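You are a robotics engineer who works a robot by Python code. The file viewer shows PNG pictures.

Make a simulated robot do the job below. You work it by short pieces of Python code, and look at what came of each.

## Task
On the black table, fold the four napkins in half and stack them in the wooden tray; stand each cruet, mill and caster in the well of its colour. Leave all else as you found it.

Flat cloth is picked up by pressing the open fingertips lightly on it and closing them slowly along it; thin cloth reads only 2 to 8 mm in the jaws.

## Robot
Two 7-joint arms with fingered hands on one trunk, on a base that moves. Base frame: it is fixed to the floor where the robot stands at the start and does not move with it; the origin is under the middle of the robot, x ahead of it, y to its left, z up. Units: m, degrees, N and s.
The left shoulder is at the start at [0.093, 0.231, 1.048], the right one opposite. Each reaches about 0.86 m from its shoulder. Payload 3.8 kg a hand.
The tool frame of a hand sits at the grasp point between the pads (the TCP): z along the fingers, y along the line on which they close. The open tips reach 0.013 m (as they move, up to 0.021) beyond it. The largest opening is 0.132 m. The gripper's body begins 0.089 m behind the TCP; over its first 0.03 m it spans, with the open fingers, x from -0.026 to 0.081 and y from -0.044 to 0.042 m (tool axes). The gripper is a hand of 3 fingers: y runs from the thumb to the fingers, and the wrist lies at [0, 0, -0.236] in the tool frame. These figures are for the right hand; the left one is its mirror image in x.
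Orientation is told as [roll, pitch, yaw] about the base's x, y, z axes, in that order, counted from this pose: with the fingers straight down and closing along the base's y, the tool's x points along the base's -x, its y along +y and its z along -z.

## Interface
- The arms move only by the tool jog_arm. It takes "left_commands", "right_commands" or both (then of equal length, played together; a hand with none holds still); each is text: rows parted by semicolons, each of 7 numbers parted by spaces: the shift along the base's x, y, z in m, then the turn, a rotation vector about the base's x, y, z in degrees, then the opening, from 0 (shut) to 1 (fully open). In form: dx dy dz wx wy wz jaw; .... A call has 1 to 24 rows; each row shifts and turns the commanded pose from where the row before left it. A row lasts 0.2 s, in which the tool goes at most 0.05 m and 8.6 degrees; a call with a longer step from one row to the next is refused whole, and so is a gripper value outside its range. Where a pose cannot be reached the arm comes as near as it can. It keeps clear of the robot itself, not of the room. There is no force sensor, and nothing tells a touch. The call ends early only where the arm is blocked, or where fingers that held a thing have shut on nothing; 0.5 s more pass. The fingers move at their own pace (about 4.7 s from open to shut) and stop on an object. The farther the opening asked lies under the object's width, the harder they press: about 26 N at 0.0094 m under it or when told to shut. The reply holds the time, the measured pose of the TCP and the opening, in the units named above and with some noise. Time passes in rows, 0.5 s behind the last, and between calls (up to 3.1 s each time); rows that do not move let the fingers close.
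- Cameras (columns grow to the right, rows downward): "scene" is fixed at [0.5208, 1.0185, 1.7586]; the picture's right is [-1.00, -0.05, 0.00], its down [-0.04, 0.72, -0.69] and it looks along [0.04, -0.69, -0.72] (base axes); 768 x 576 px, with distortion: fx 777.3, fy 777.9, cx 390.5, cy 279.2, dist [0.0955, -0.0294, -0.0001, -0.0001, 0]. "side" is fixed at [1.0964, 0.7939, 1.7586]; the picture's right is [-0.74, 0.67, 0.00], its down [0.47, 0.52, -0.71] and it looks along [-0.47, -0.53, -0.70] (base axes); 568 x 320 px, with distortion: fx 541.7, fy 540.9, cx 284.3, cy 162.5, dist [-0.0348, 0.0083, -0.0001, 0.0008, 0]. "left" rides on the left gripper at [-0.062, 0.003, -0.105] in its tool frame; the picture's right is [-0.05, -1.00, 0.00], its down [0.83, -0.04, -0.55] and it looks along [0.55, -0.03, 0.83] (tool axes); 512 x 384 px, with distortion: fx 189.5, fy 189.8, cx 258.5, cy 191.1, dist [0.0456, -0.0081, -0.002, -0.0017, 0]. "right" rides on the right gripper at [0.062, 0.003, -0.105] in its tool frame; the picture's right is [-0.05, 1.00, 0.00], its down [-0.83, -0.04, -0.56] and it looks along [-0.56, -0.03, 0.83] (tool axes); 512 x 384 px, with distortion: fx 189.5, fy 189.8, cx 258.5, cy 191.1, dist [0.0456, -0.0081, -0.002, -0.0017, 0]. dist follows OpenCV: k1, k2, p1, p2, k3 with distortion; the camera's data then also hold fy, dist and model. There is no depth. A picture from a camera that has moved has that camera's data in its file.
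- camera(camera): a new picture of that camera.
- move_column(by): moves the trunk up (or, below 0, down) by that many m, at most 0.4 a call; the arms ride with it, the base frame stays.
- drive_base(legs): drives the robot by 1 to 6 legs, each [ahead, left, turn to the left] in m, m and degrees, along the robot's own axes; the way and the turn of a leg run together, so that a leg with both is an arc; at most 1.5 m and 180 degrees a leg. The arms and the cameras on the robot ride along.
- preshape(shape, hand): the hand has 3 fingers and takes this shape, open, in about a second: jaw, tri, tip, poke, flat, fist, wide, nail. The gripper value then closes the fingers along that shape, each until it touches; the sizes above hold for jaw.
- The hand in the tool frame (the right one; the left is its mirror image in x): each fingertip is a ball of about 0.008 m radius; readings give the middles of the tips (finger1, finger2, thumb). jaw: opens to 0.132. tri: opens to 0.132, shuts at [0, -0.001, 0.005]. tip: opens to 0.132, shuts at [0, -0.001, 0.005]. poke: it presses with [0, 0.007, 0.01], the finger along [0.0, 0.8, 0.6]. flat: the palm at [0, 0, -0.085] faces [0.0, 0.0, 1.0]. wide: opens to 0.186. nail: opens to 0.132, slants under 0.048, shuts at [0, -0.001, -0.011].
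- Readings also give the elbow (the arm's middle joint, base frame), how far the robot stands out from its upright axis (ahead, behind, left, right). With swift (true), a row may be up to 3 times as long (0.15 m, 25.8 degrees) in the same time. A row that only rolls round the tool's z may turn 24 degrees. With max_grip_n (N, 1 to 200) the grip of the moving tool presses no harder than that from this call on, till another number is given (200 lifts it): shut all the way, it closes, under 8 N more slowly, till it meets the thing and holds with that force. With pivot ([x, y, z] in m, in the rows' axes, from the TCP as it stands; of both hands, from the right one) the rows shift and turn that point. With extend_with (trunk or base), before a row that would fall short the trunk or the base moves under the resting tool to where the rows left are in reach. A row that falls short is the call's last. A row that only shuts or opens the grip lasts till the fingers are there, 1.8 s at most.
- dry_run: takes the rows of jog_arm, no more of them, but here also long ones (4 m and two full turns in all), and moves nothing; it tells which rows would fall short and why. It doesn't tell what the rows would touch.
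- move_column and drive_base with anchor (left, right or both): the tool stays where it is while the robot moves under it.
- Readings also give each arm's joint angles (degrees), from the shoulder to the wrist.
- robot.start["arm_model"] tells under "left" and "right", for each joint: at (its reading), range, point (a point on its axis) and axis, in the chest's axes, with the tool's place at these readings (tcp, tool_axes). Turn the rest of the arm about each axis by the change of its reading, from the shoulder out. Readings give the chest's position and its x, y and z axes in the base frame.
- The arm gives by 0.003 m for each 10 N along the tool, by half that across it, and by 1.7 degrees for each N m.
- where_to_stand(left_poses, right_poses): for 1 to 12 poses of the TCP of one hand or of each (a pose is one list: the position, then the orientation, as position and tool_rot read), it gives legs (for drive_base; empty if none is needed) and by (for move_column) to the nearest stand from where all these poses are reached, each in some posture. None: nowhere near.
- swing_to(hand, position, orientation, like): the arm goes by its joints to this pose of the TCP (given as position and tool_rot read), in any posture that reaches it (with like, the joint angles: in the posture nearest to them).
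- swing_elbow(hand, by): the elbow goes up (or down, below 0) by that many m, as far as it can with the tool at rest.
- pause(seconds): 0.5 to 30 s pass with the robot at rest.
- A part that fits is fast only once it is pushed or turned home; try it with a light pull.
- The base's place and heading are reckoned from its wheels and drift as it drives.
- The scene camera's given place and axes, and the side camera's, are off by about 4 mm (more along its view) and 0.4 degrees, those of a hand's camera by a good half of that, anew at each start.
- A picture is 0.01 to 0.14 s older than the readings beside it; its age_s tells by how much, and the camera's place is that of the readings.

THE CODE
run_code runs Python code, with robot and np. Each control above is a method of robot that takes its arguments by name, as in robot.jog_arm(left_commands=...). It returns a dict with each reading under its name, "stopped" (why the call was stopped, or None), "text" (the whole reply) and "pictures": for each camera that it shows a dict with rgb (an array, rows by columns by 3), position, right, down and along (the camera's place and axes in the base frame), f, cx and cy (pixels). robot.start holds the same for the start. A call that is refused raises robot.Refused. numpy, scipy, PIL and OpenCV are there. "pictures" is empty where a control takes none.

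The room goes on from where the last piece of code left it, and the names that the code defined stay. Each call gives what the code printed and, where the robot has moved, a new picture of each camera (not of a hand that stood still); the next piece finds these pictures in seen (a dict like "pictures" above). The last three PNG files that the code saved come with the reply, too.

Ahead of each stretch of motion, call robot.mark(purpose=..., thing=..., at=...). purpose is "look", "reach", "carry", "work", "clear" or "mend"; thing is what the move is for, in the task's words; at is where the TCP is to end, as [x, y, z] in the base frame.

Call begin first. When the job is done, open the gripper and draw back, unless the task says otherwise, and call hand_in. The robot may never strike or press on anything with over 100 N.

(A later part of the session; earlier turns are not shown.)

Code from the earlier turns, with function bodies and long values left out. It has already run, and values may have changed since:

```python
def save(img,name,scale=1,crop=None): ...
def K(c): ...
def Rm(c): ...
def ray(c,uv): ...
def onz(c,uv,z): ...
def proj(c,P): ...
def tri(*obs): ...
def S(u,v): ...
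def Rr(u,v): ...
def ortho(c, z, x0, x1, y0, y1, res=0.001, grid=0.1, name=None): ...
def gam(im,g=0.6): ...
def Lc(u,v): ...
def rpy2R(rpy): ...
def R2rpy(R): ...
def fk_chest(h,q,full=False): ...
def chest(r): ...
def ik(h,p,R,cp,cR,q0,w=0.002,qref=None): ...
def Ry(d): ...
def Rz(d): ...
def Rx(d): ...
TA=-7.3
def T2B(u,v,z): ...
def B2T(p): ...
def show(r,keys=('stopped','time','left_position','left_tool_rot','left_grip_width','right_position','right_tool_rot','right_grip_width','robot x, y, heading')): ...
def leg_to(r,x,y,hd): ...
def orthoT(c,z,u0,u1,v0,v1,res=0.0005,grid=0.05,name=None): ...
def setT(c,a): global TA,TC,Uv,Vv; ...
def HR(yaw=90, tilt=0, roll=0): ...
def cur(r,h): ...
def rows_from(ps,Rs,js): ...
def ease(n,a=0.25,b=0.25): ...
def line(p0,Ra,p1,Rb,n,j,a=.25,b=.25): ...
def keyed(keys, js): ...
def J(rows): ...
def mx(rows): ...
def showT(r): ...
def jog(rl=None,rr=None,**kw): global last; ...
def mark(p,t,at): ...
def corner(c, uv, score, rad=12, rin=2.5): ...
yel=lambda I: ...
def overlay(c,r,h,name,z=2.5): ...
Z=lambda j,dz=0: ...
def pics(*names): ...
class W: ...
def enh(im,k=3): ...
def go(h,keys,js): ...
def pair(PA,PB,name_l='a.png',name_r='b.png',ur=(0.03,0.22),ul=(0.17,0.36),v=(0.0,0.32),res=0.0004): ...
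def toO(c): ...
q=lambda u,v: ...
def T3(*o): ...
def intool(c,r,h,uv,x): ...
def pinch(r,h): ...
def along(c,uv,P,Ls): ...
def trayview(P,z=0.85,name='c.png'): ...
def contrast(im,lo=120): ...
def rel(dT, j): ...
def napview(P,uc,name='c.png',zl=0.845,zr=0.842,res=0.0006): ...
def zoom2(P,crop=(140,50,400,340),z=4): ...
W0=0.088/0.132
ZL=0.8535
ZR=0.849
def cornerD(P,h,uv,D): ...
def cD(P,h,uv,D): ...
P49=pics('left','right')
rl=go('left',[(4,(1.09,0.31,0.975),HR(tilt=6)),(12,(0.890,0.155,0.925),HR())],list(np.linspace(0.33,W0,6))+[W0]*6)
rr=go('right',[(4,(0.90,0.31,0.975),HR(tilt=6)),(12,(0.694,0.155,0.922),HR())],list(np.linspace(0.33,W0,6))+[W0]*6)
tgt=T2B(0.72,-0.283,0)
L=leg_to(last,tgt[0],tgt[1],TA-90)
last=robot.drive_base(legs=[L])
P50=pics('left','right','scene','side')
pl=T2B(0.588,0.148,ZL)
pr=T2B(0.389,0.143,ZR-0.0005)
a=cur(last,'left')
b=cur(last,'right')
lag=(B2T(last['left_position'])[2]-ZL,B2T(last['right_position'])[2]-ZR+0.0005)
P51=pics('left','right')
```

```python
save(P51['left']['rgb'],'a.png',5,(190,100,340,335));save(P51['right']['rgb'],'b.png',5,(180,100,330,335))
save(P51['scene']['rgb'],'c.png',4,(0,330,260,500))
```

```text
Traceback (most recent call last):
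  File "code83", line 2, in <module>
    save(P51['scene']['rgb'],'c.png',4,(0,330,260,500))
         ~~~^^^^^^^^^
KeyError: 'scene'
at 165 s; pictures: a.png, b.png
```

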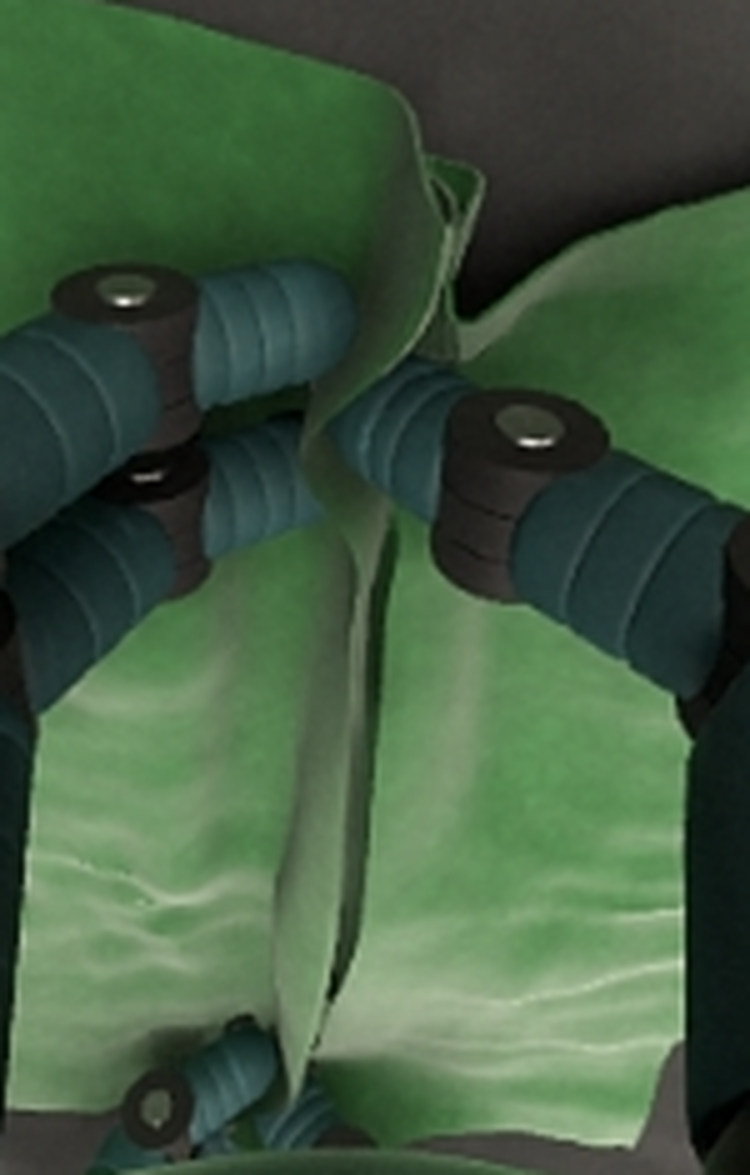

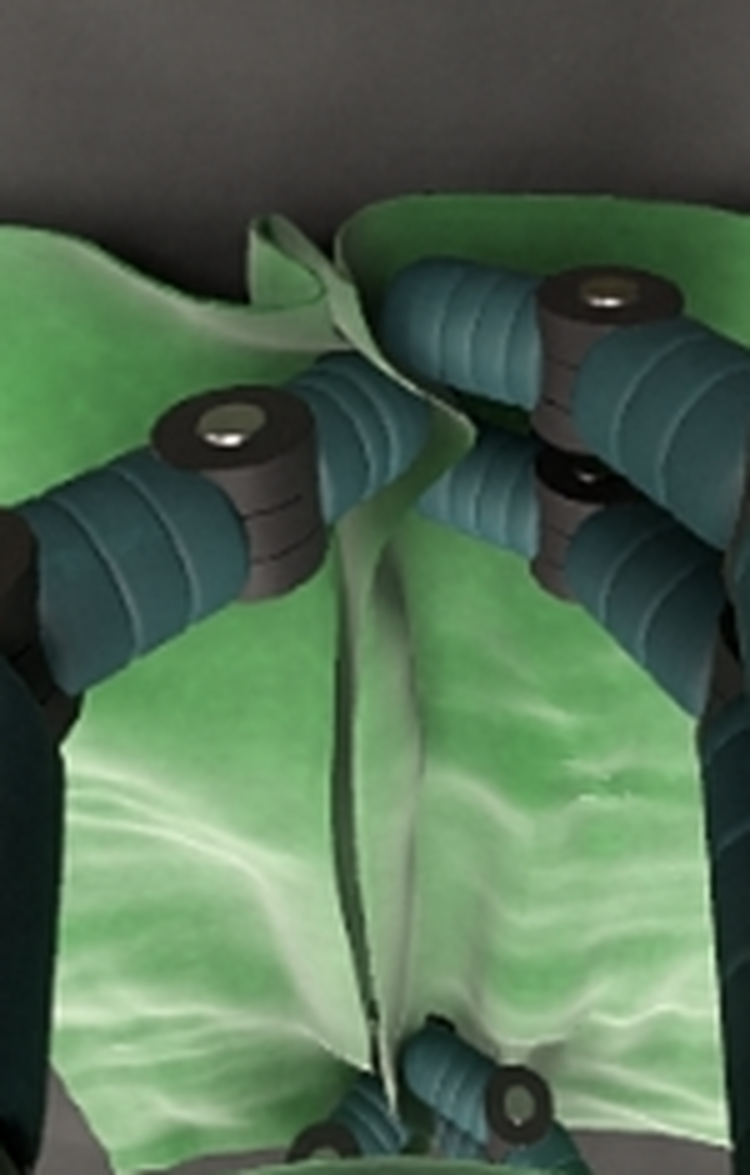

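```python
rl=go('left',[(3,(0.587,0.150,0.885),HR()),(10,(0.62,0.20,1.04),HR())],0)
rr=go('right',[(3,(0.390,0.146,0.881),HR()),(10,(0.430,0.20,1.036),HR())],0)
print(mx(rl),mx(rr))
mark('carry','green napkin',T2B(1.148,0.45,1.03))
jog(rl,rr)
P52=pics('left','right','scene','side'); zoom2(P52,(100,20,420,340),3); save(P52['scene']['rgb'],'c.png',3,(0,200,330,500))
```

```text
(10, np.float64(0.0323), np.float64(0.12)) (10, np.float64(0.0328), np.float64(0.18))
t 167.9 stopped None base [1.17, 0.7748, -100.4] T [ 0.7237 -0.2805] chest [1.1614, 0.7255, 1.0289]
left [0.6207 0.2005 1.0388] rpy(T) [ 0.1 -0.2 90.1] w 0.006 q [152.7, 26.1, -84.7, 62.7, -58.5, 99.2, 71.4]
    tips [[-0.0117, 0.0063, 0.0035], [0.0119, 0.0056, 0.0034], [0.0006, -0.0063, -0.0002]]
right [0.4301 0.2005 1.0335] rpy(T) [ 0.1  0.2 90.3] w 0.0053 q [131.4, 84.4, -66.9, 97.5, 112.1, -112.5, -132.2]
    tips [[0.0122, 0.0055, 0.0033], [-0.0122, 0.0069, 0.0039], [-0.0001, -0.0044, 0.0]]
at 169 s; pictures: scene, right, left, side, a.png, b.png, c.png
```

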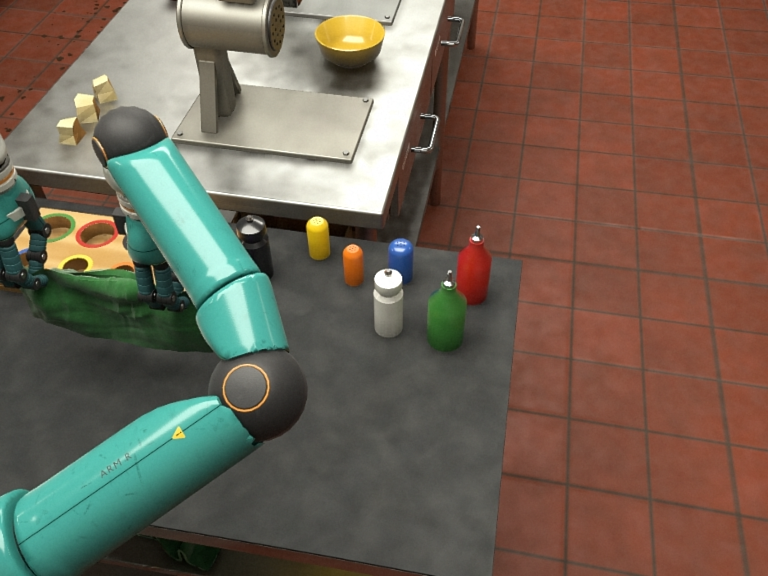

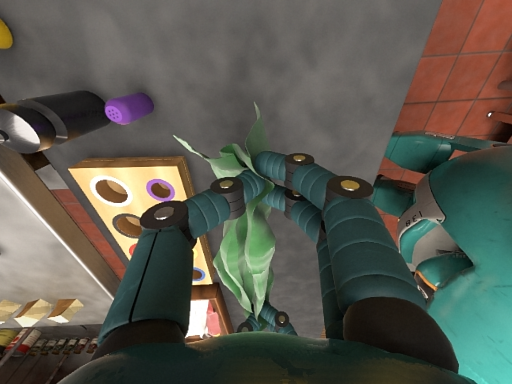

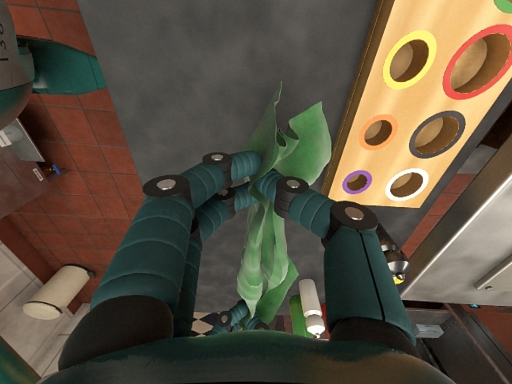

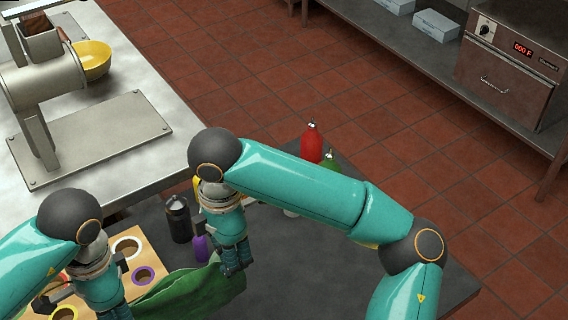

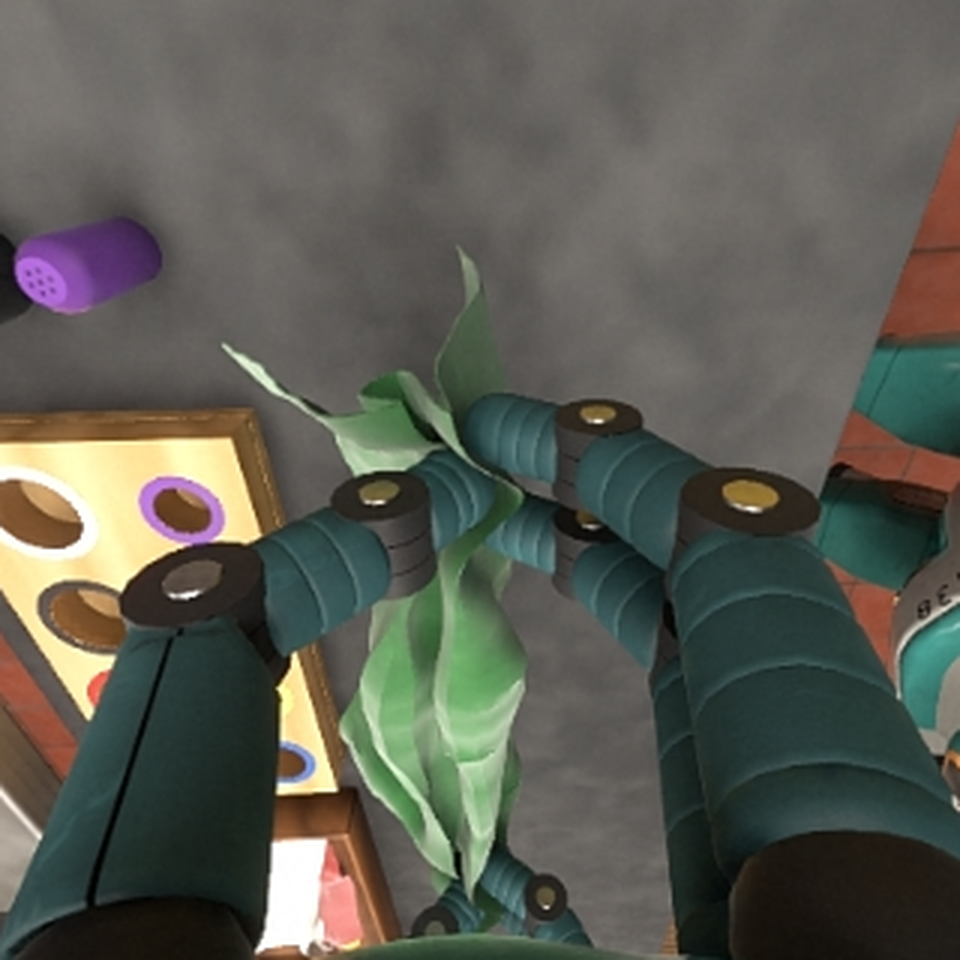

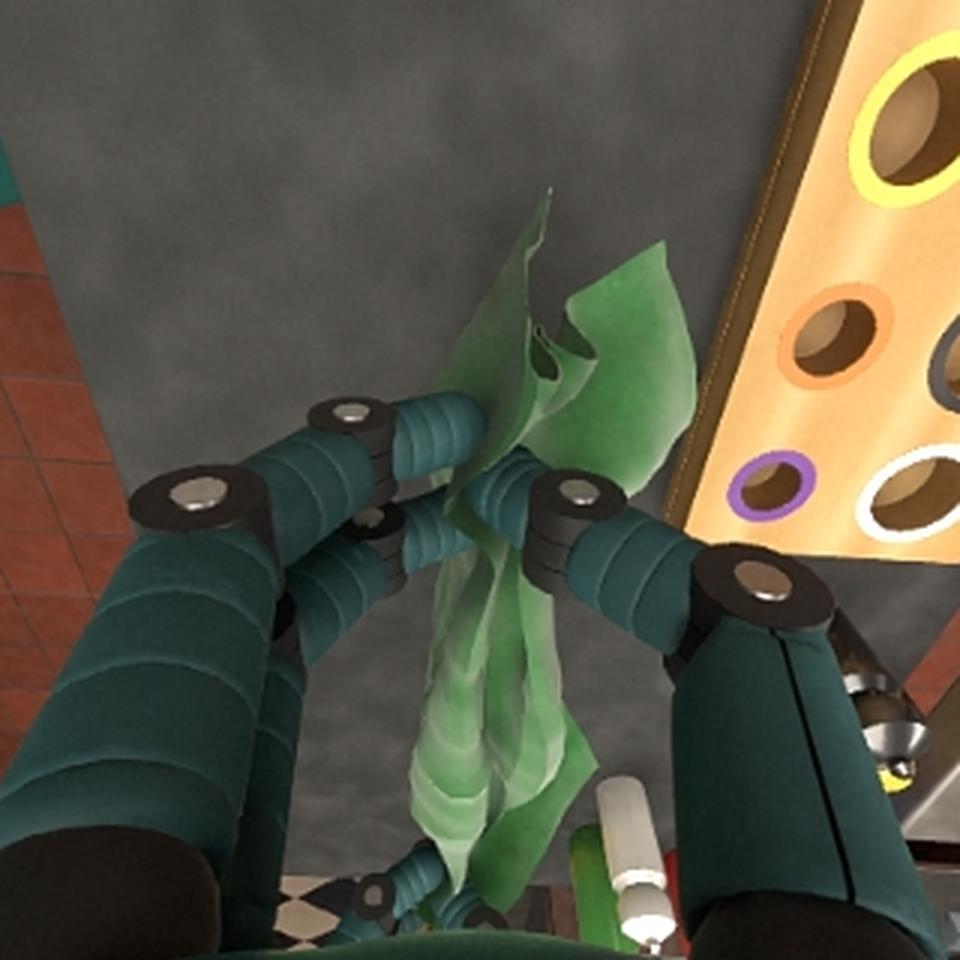

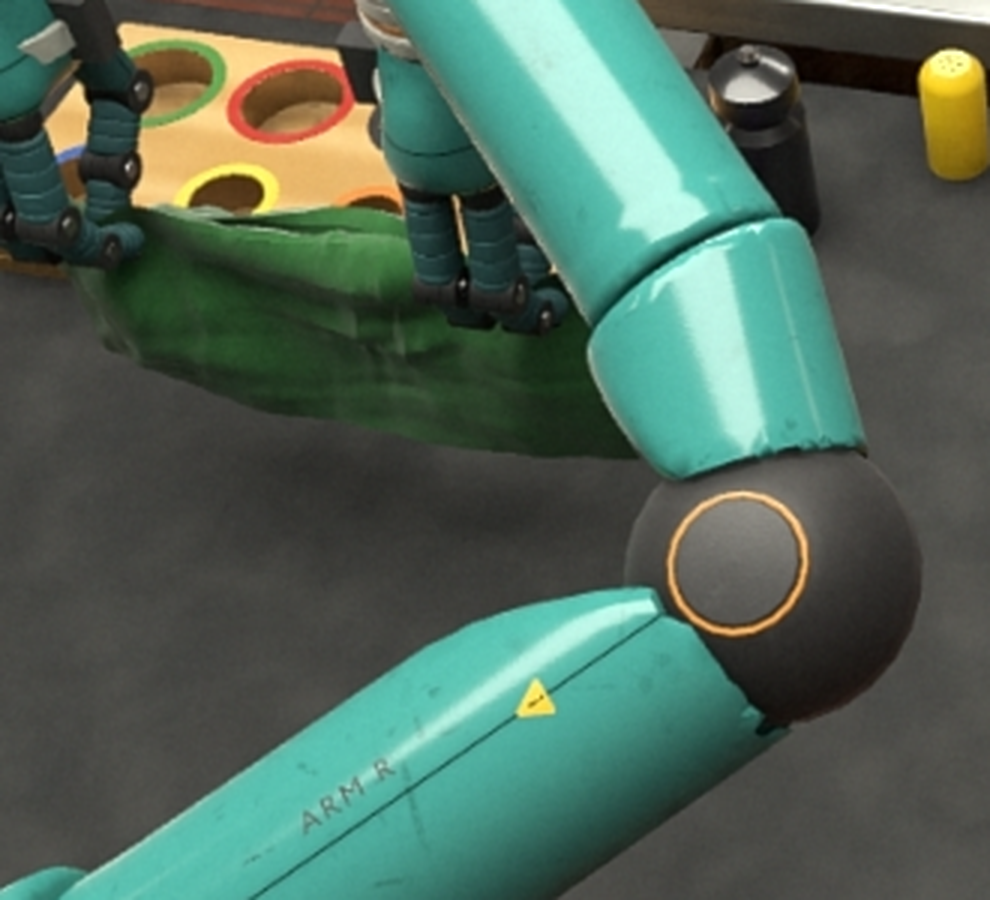

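```python
tgt=T2B(1.02,-0.283,0); L=leg_to(last,tgt[0],tgt[1],TA-90); print(L)
last=robot.drive_base(legs=[L]); showT(last)
rl=go('left',[(6,(1.06,0.36,1.05),HR(tilt=17)),(13,(1.148,0.49,1.005),HR(tilt=30))],0)
rr=go('right',[(6,(0.868,0.36,1.045),HR(tilt=17)),(13,(0.955,0.49,1.005),HR(tilt=30))],0)
print(mx(rl),mx(rr))
jog(rl,rr)
P53=pics('left','right'); zoom2(P53,(100,20,420,340),3); trayview(P53,0.86)
```

```text
[-0.004, 0.2963, 0.6]
t 172.2 stopped None base [1.4651, 0.7277, -99.4] T [ 1.0225 -0.2843] chest [1.4584, 0.6763, 1.0292]
left [0.9277 0.2    1.0389] rpy(T) [ 0.1 -0.3 91. ] w 0.006 q [152.7, 26.0, -84.7, 62.6, -58.5, 99.3, 71.4]
    tips [[-0.0117, 0.0063, 0.0035], [0.0119, 0.0056, 0.0034], [0.0006, -0.0063, -0.0002]]
right [0.7372 0.2026 1.0331] rpy(T) [ 0.1  0.2 91.1] w 0.0053 q [131.4, 84.5, -66.9, 97.6, 112.0, -112.4, -132.2]
    tips [[0.0122, 0.0055, 0.0033], [-0.0122, 0.0069, 0.0039], [-0.0001, -0.0044, 0.0]]
(13, np.float64(0.0463), np.float64(3.81)) (13, np.float64(0.0456), np.float64(3.81))
t 175.4 stopped None base [1.4654, 0.7277, -99.4] T [ 1.0228 -0.2844] chest [1.459, 0.6759, 1.0292]
left [1.1485 0.4902 1.0053] rpy(T) [-30.   -0.3  89.8] w 0.006 q [139.0, 40.4, -91.9, 45.0, -85.3, 73.8, 34.7]
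    tips [[-0.0117, 0.0063, 0.0035], [0.0119, 0.0056, 0.0034], [0.0006, -0.0063, -0.0002]]
right [0.9556 0.4898 1.0052] rpy(T) [-29.9   0.1  90. ] w 0.0053 q [135.1, 33.4, -76.7, 39.5, 81.0, -80.1, -143.3]
    tips [[0.0122, 0.0055, 0.0033], [-0.0122, 0.0069, 0.0039], [-0.0001, -0.0044, 0.0]]
at 176 s; pictures: scene, right, left, side, a.png, b.png, c.png
```

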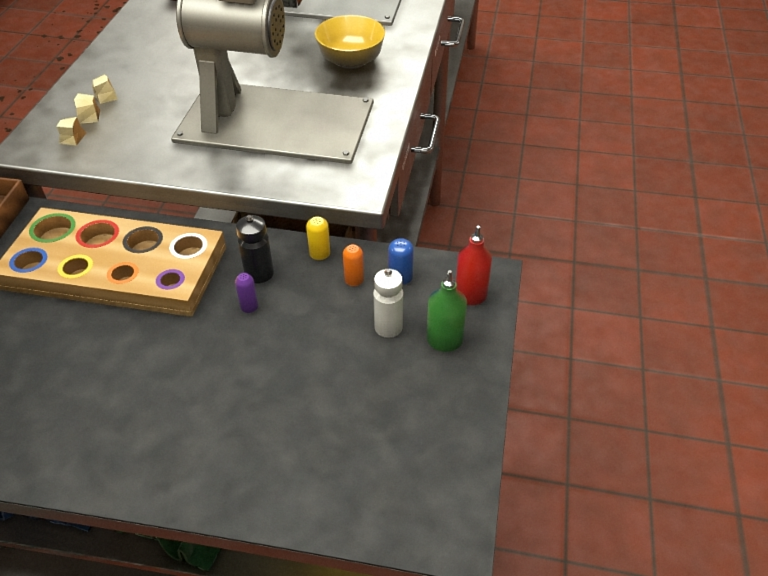

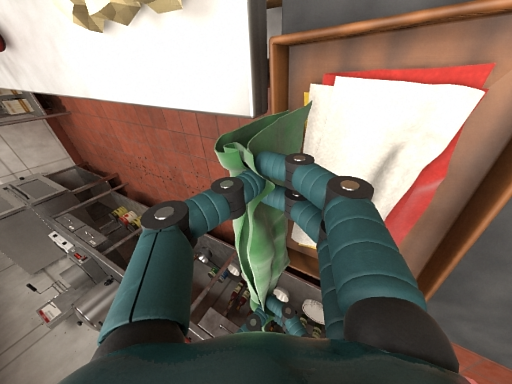

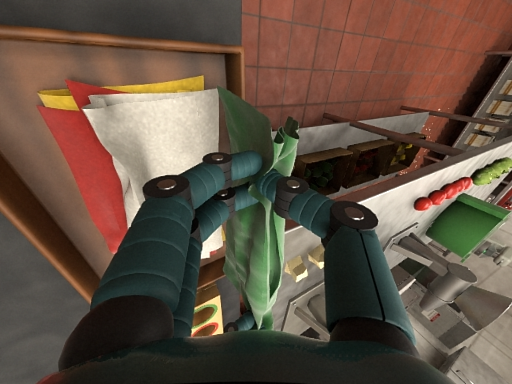

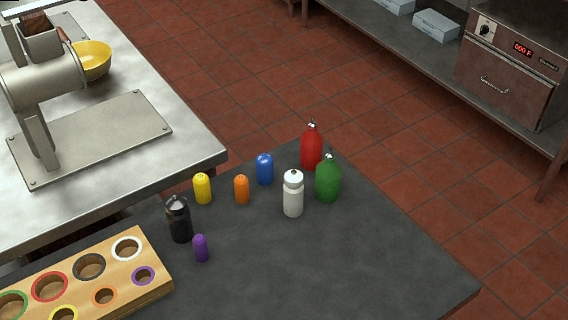

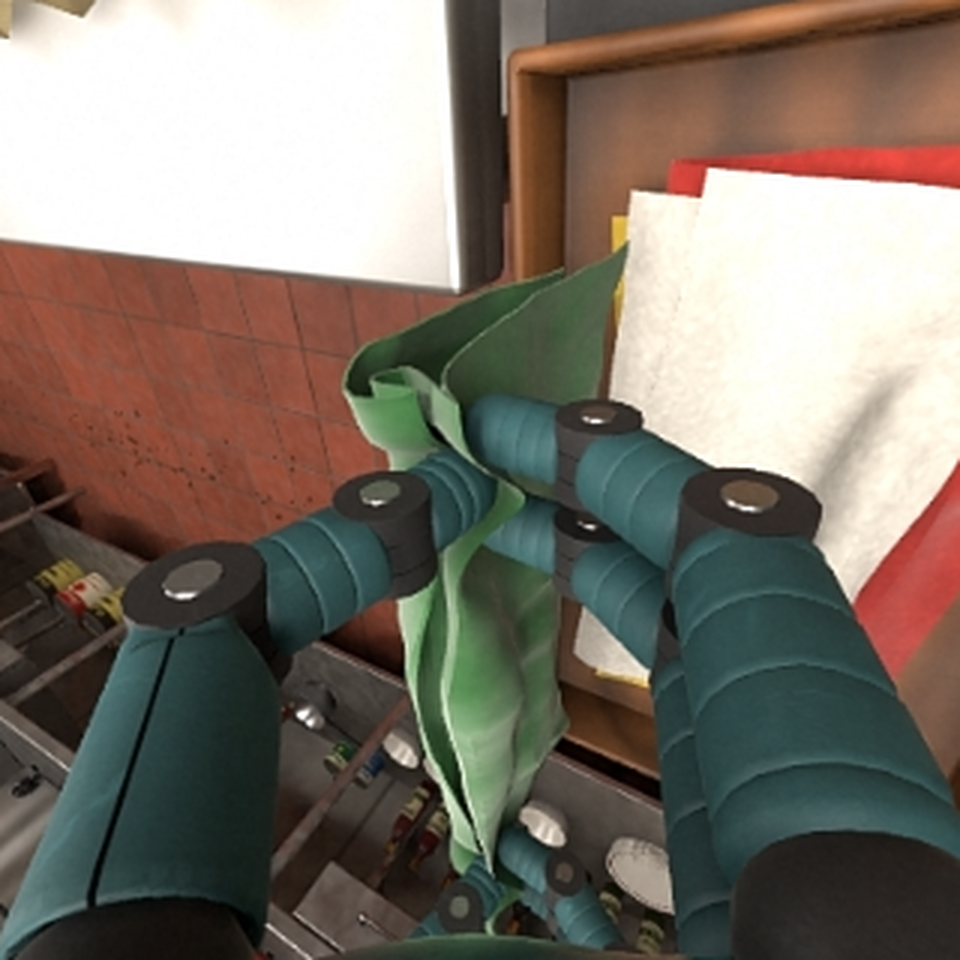

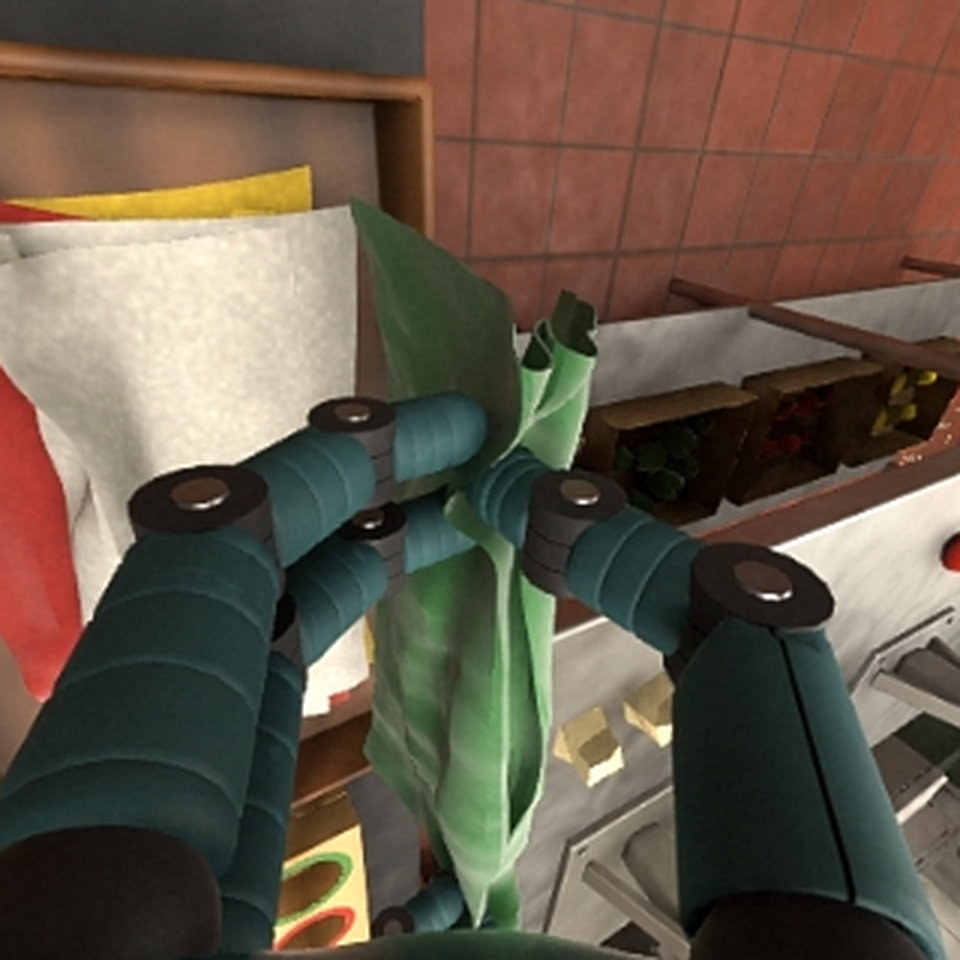

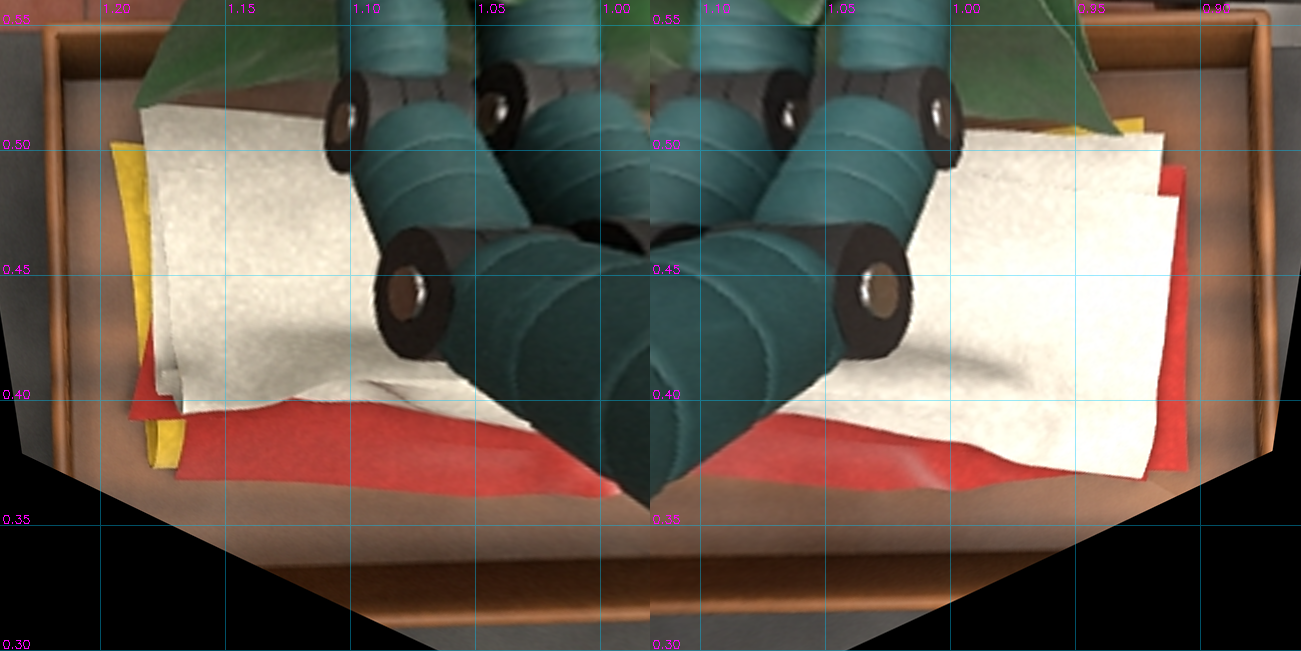

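```python
for h,n,uv,D in [('right','near',(309,100.7),0.103),('right','far',(287.7,109.3),0.103),('left','near',(217.3,86.3),0.105)]:
    print(h,n,cD(P53,h,uv,D))
# cross views of the far-side ends
print(T3((P53['right'],(309,100.7)),(P53['left'],(100+368/3,20+755/3))))
print(T3((P53['left'],(217.3,86.3)),(P53['right'],(100+570/3,20+727/3))))
```

```text
right near [0.9243 0.4924 0.9051]
right far [0.9324 0.5129 0.9055]
left near [1.1907 0.5009 0.9085]
(array([0.9237, 0.4906, 0.9086]), np.float64(0.0007))
(array([1.189 , 0.506 , 0.8912]), np.float64(0.001))
at 176 s; pictures: none, as the robot has not moved
```

```python
rl=go('left',[(4,(1.144,0.512,0.974),HR(tilt=31)),(7,(1.144,0.476,0.958),HR(tilt=31)),(10,(1.144,0.448,0.946),HR(tilt=31))],0)
rr=go('right',[(4,(0.951,0.515,0.963),HR(tilt=31)),(7,(0.951,0.476,0.947),HR(tilt=31)),(10,(0.951,0.447,0.937),HR(tilt=31))],0)
mark('carry','green napkin',T2B(1.144,0.405,0.895))
jog(rl,rr)
P54=pics('left','right'); zoom2(P54,(100,20,420,340),3); trayview(P54,0.86)
```

```text
t 178.4 stopped None base [1.4654, 0.7277, -99.4] T [ 1.0228 -0.2844] chest [1.459, 0.6759, 1.0283]
left [1.1442 0.448  0.9461] rpy(T) [-31.2   0.2  90.2] w 0.006 q [137.9, 50.5, -96.7, 71.8, -90.9, 66.6, 53.2]
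    tips [[-0.0117, 0.0063, 0.0035], [0.0119, 0.0056, 0.0034], [0.0006, -0.0063, -0.0002]]
right [0.9507 0.4474 0.9372] rpy(T) [-31.2  -0.1  90.1] w 0.0053 q [128.2, 45.7, -78.8, 70.2, 76.0, -76.6, -124.4]
    tips [[0.0122, 0.0055, 0.0033], [-0.0122, 0.0069, 0.0039], [-0.0001, -0.0044, 0.0]]
at 178 s; pictures: scene, right, left, side, a.png, b.png, c.png
```

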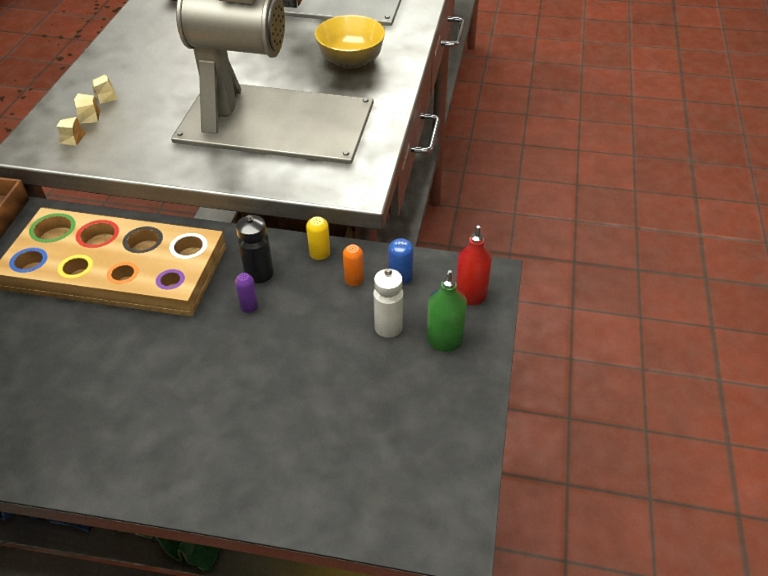

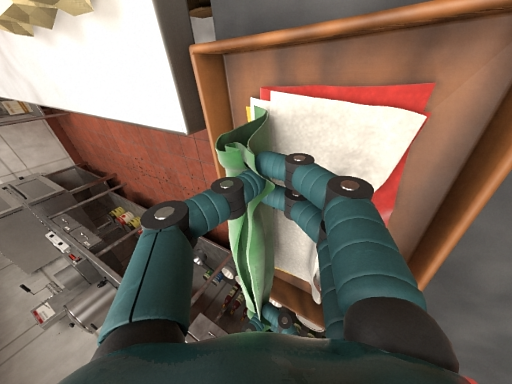

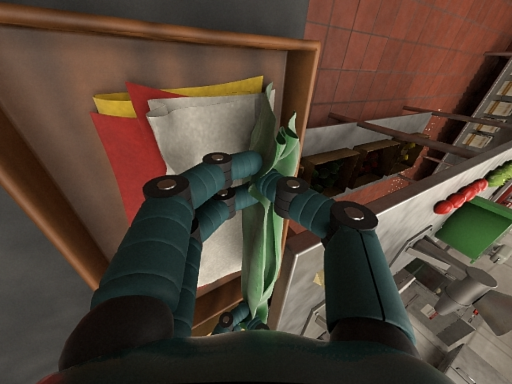

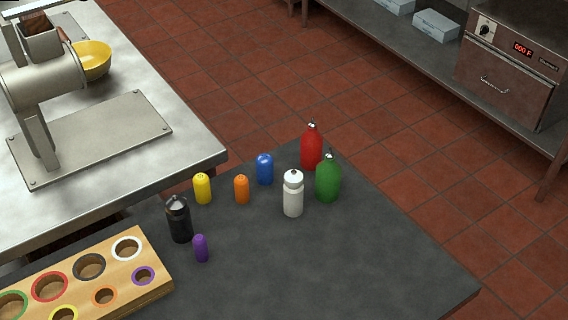

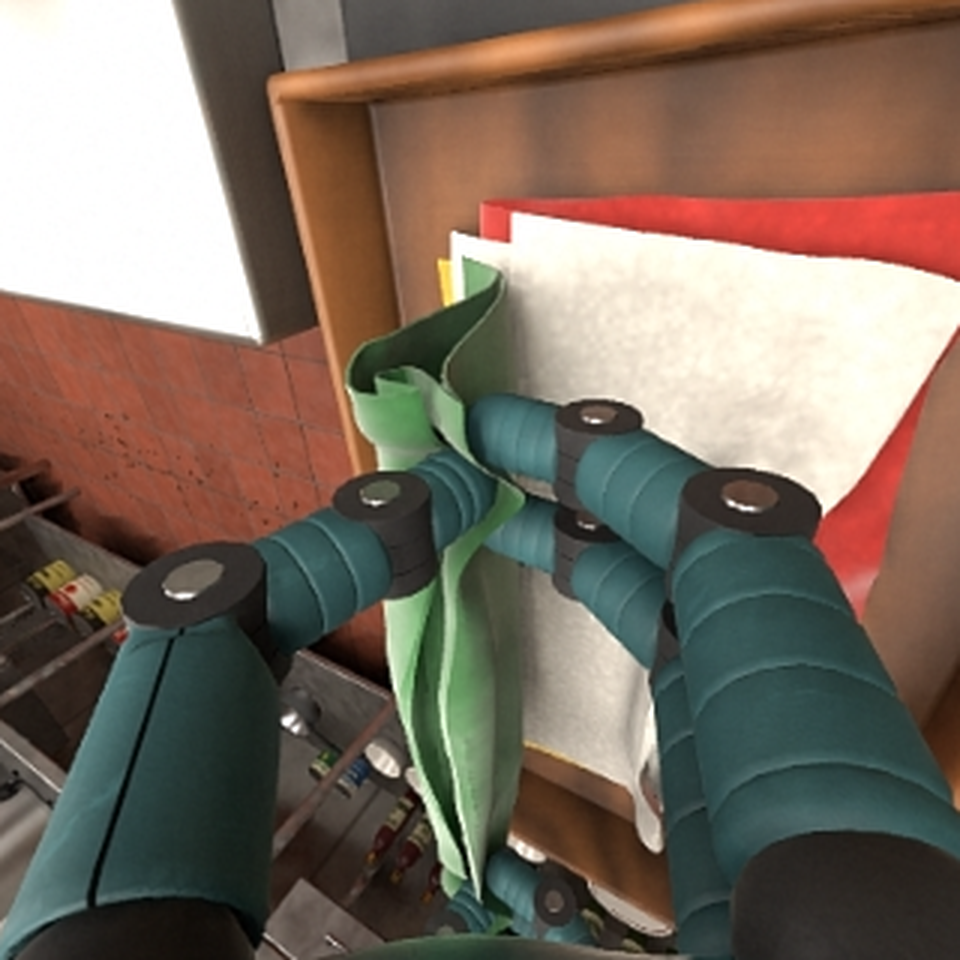

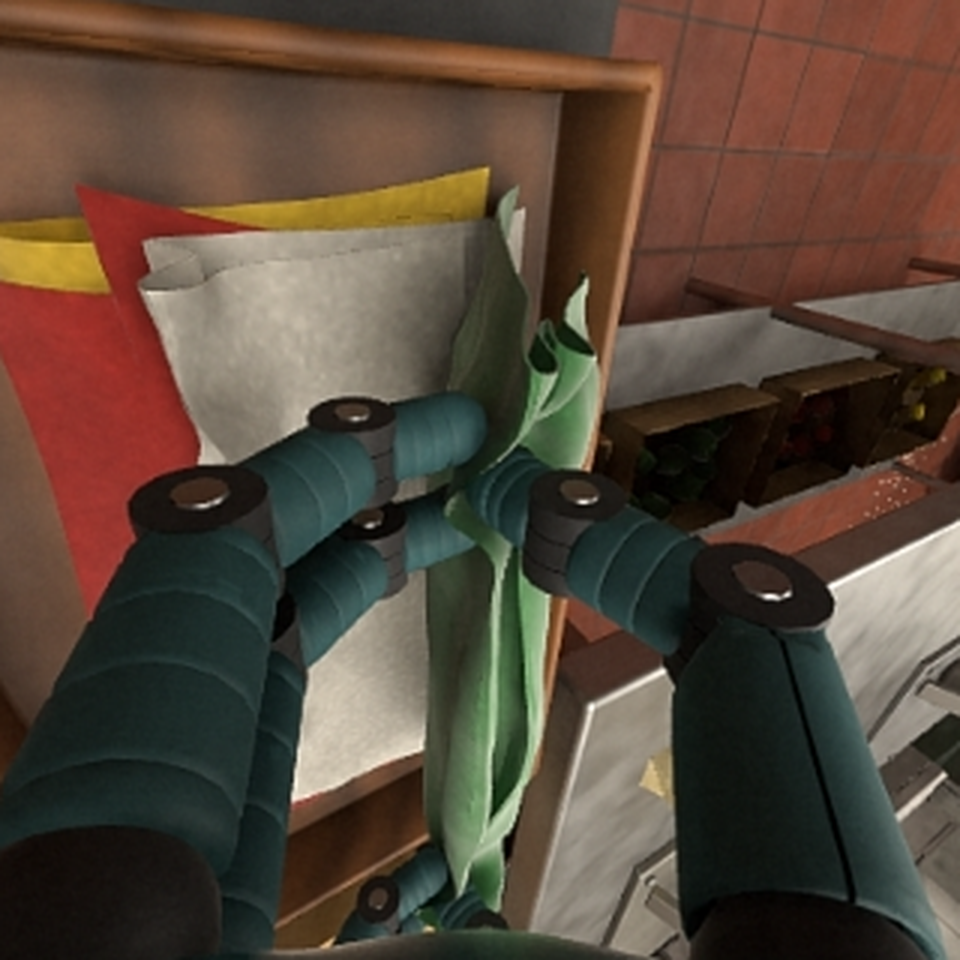

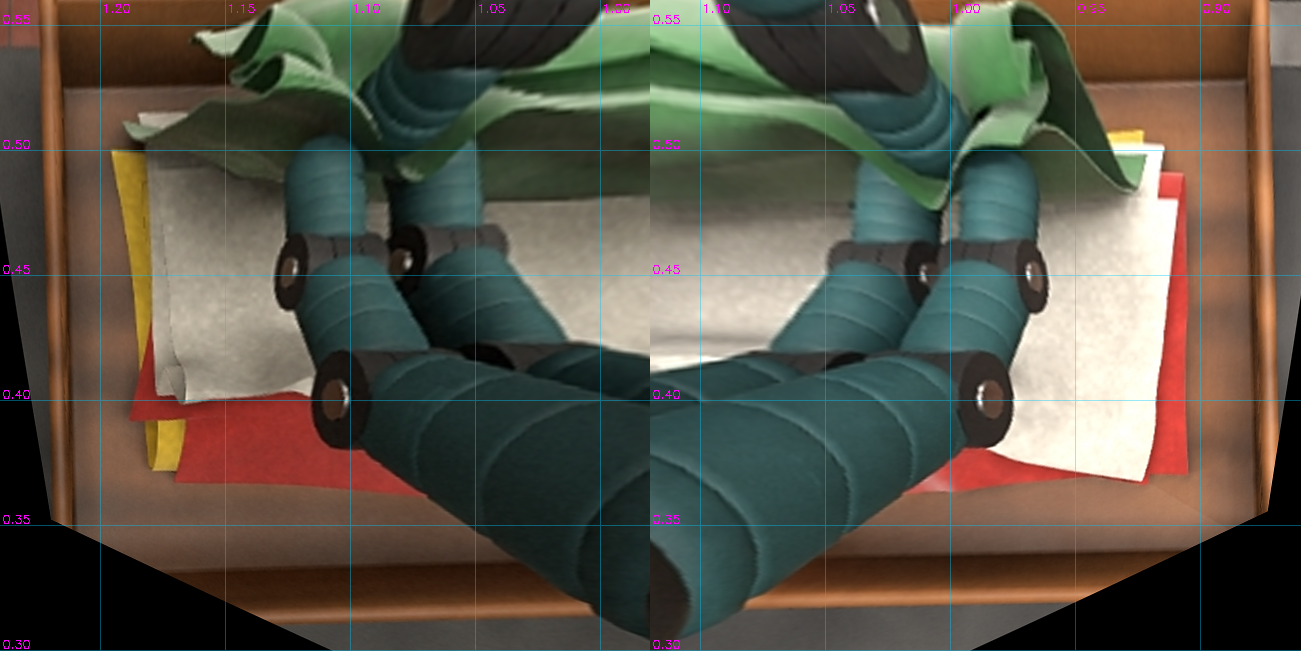

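```python
rl=go('left',[(3,(1.144,0.427,0.928),HR(tilt=30)),(7,(1.144,0.408,0.897),HR(tilt=26))],0)
rr=go('right',[(3,(0.951,0.424,0.920),HR(tilt=30)),(7,(0.951,0.402,0.891),HR(tilt=26))],0)
jog(rl,rr)
P55=pics('left','right'); zoom2(P55,(100,20,420,340),3); trayview(P55,0.862)
```

```text
t 180.3 stopped None base [1.4654, 0.7277, -99.4] T [ 1.0228 -0.2844] chest [1.4589, 0.6759, 1.0284]
left [1.1436 0.4078 0.8967] rpy(T) [-25.8   0.3  89.8] w 0.006 q [135.2, 53.4, -97.3, 81.0, -90.7, 66.9, 58.1]
    tips [[-0.0117, 0.0063, 0.0035], [0.0119, 0.0056, 0.0034], [0.0006, -0.0063, -0.0002]]
right [0.9513 0.4013 0.8911] rpy(T) [-25.7  -0.   89.7] w 0.0053 q [124.6, 48.4, -78.8, 80.4, 77.2, -79.0, -117.9]
    tips [[0.0122, 0.0055, 0.0033], [-0.0122, 0.0069, 0.0039], [-0.0001, -0.0044, 0.0]]
at 180 s; pictures: scene, right, left, side, a.png, b.png, c.png
```

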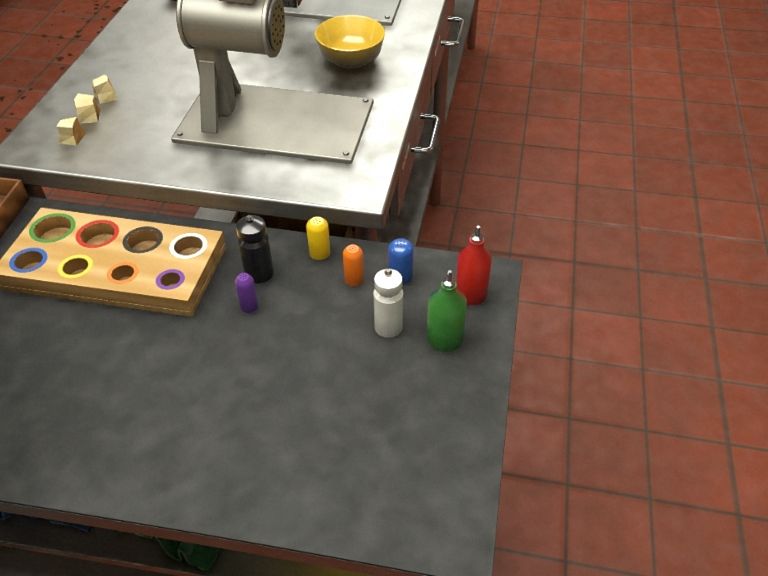

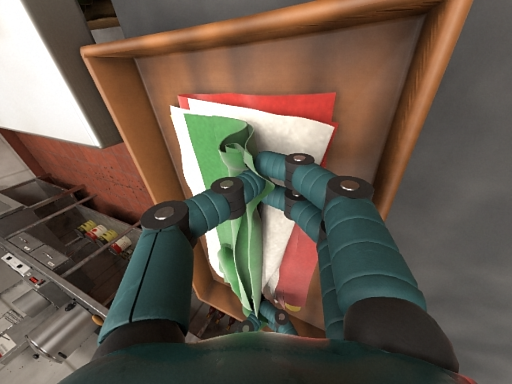

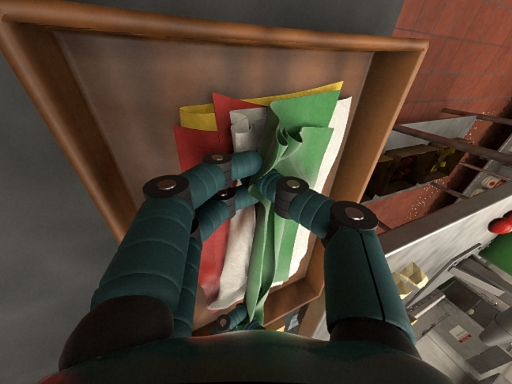

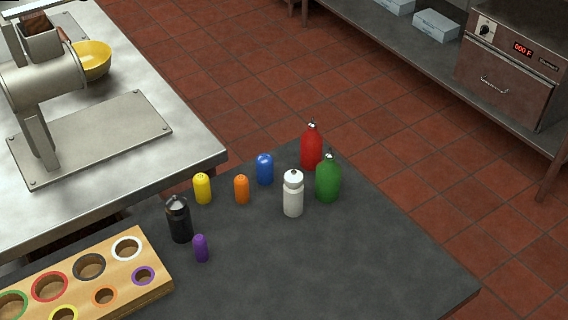

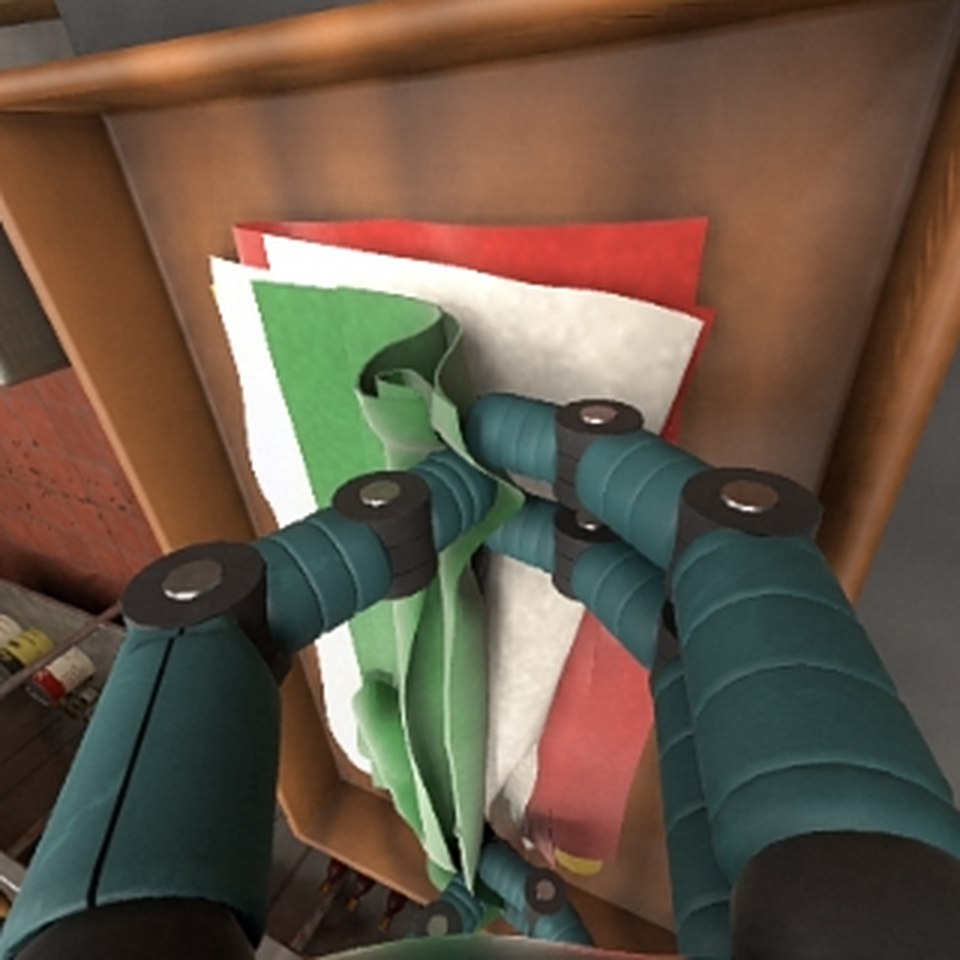

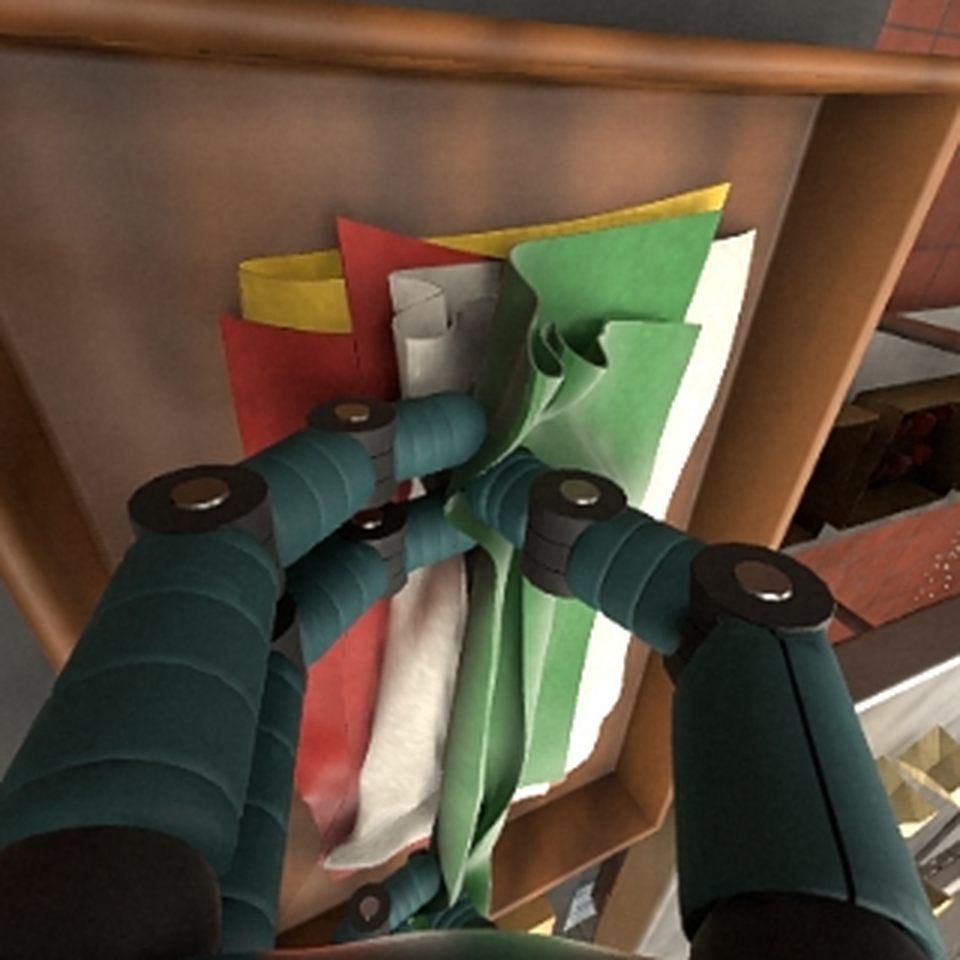

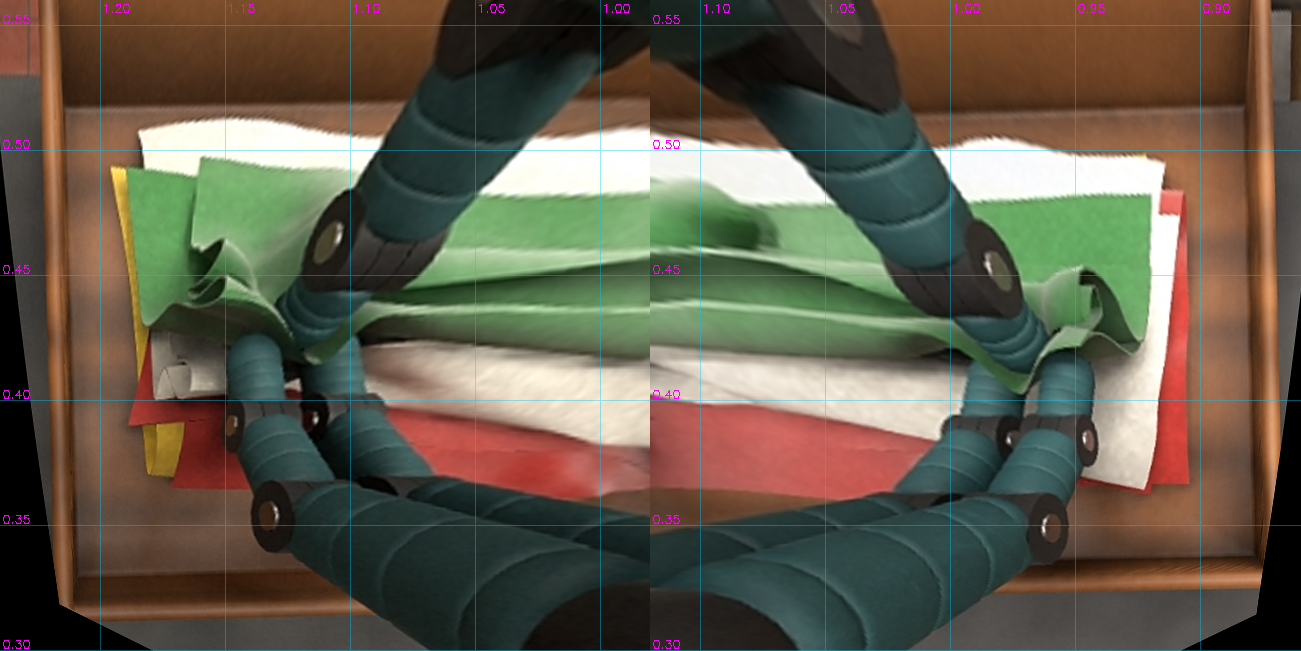

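```python
j=0.036/0.132
mark('clear','green napkin',T2B(1.144,0.385,0.96))
jog([Z(j)],[Z(j)])
P56=pics('left','right'); zoom2(P56,(100,20,420,340),3); trayview(P56,0.866)
```

```text
t 181.2 stopped None base [1.4654, 0.7277, -99.4] T [ 1.0228 -0.2844] chest [1.459, 0.6759, 1.0283]
left [1.1439 0.4077 0.8967] rpy(T) [-25.8   0.3  89.8] w 0.0355 q [135.2, 53.4, -97.3, 81.0, -90.7, 66.9, 58.1]
    tips [[-0.0124, 0.0259, 0.0059], [0.0119, 0.0257, 0.0049], [0.0004, -0.0275, 0.0044]]
right [0.9513 0.4016 0.8909] rpy(T) [-25.7   0.1  89.8] w 0.0353 q [124.6, 48.4, -78.8, 80.3, 77.1, -79.0, -117.9]
    tips [[0.012, 0.0255, 0.0047], [-0.0115, 0.0255, 0.0058], [-0.0006, -0.0277, 0.0037]]
at 181 s; pictures: scene, right, left, side, a.png, b.png, c.png
```

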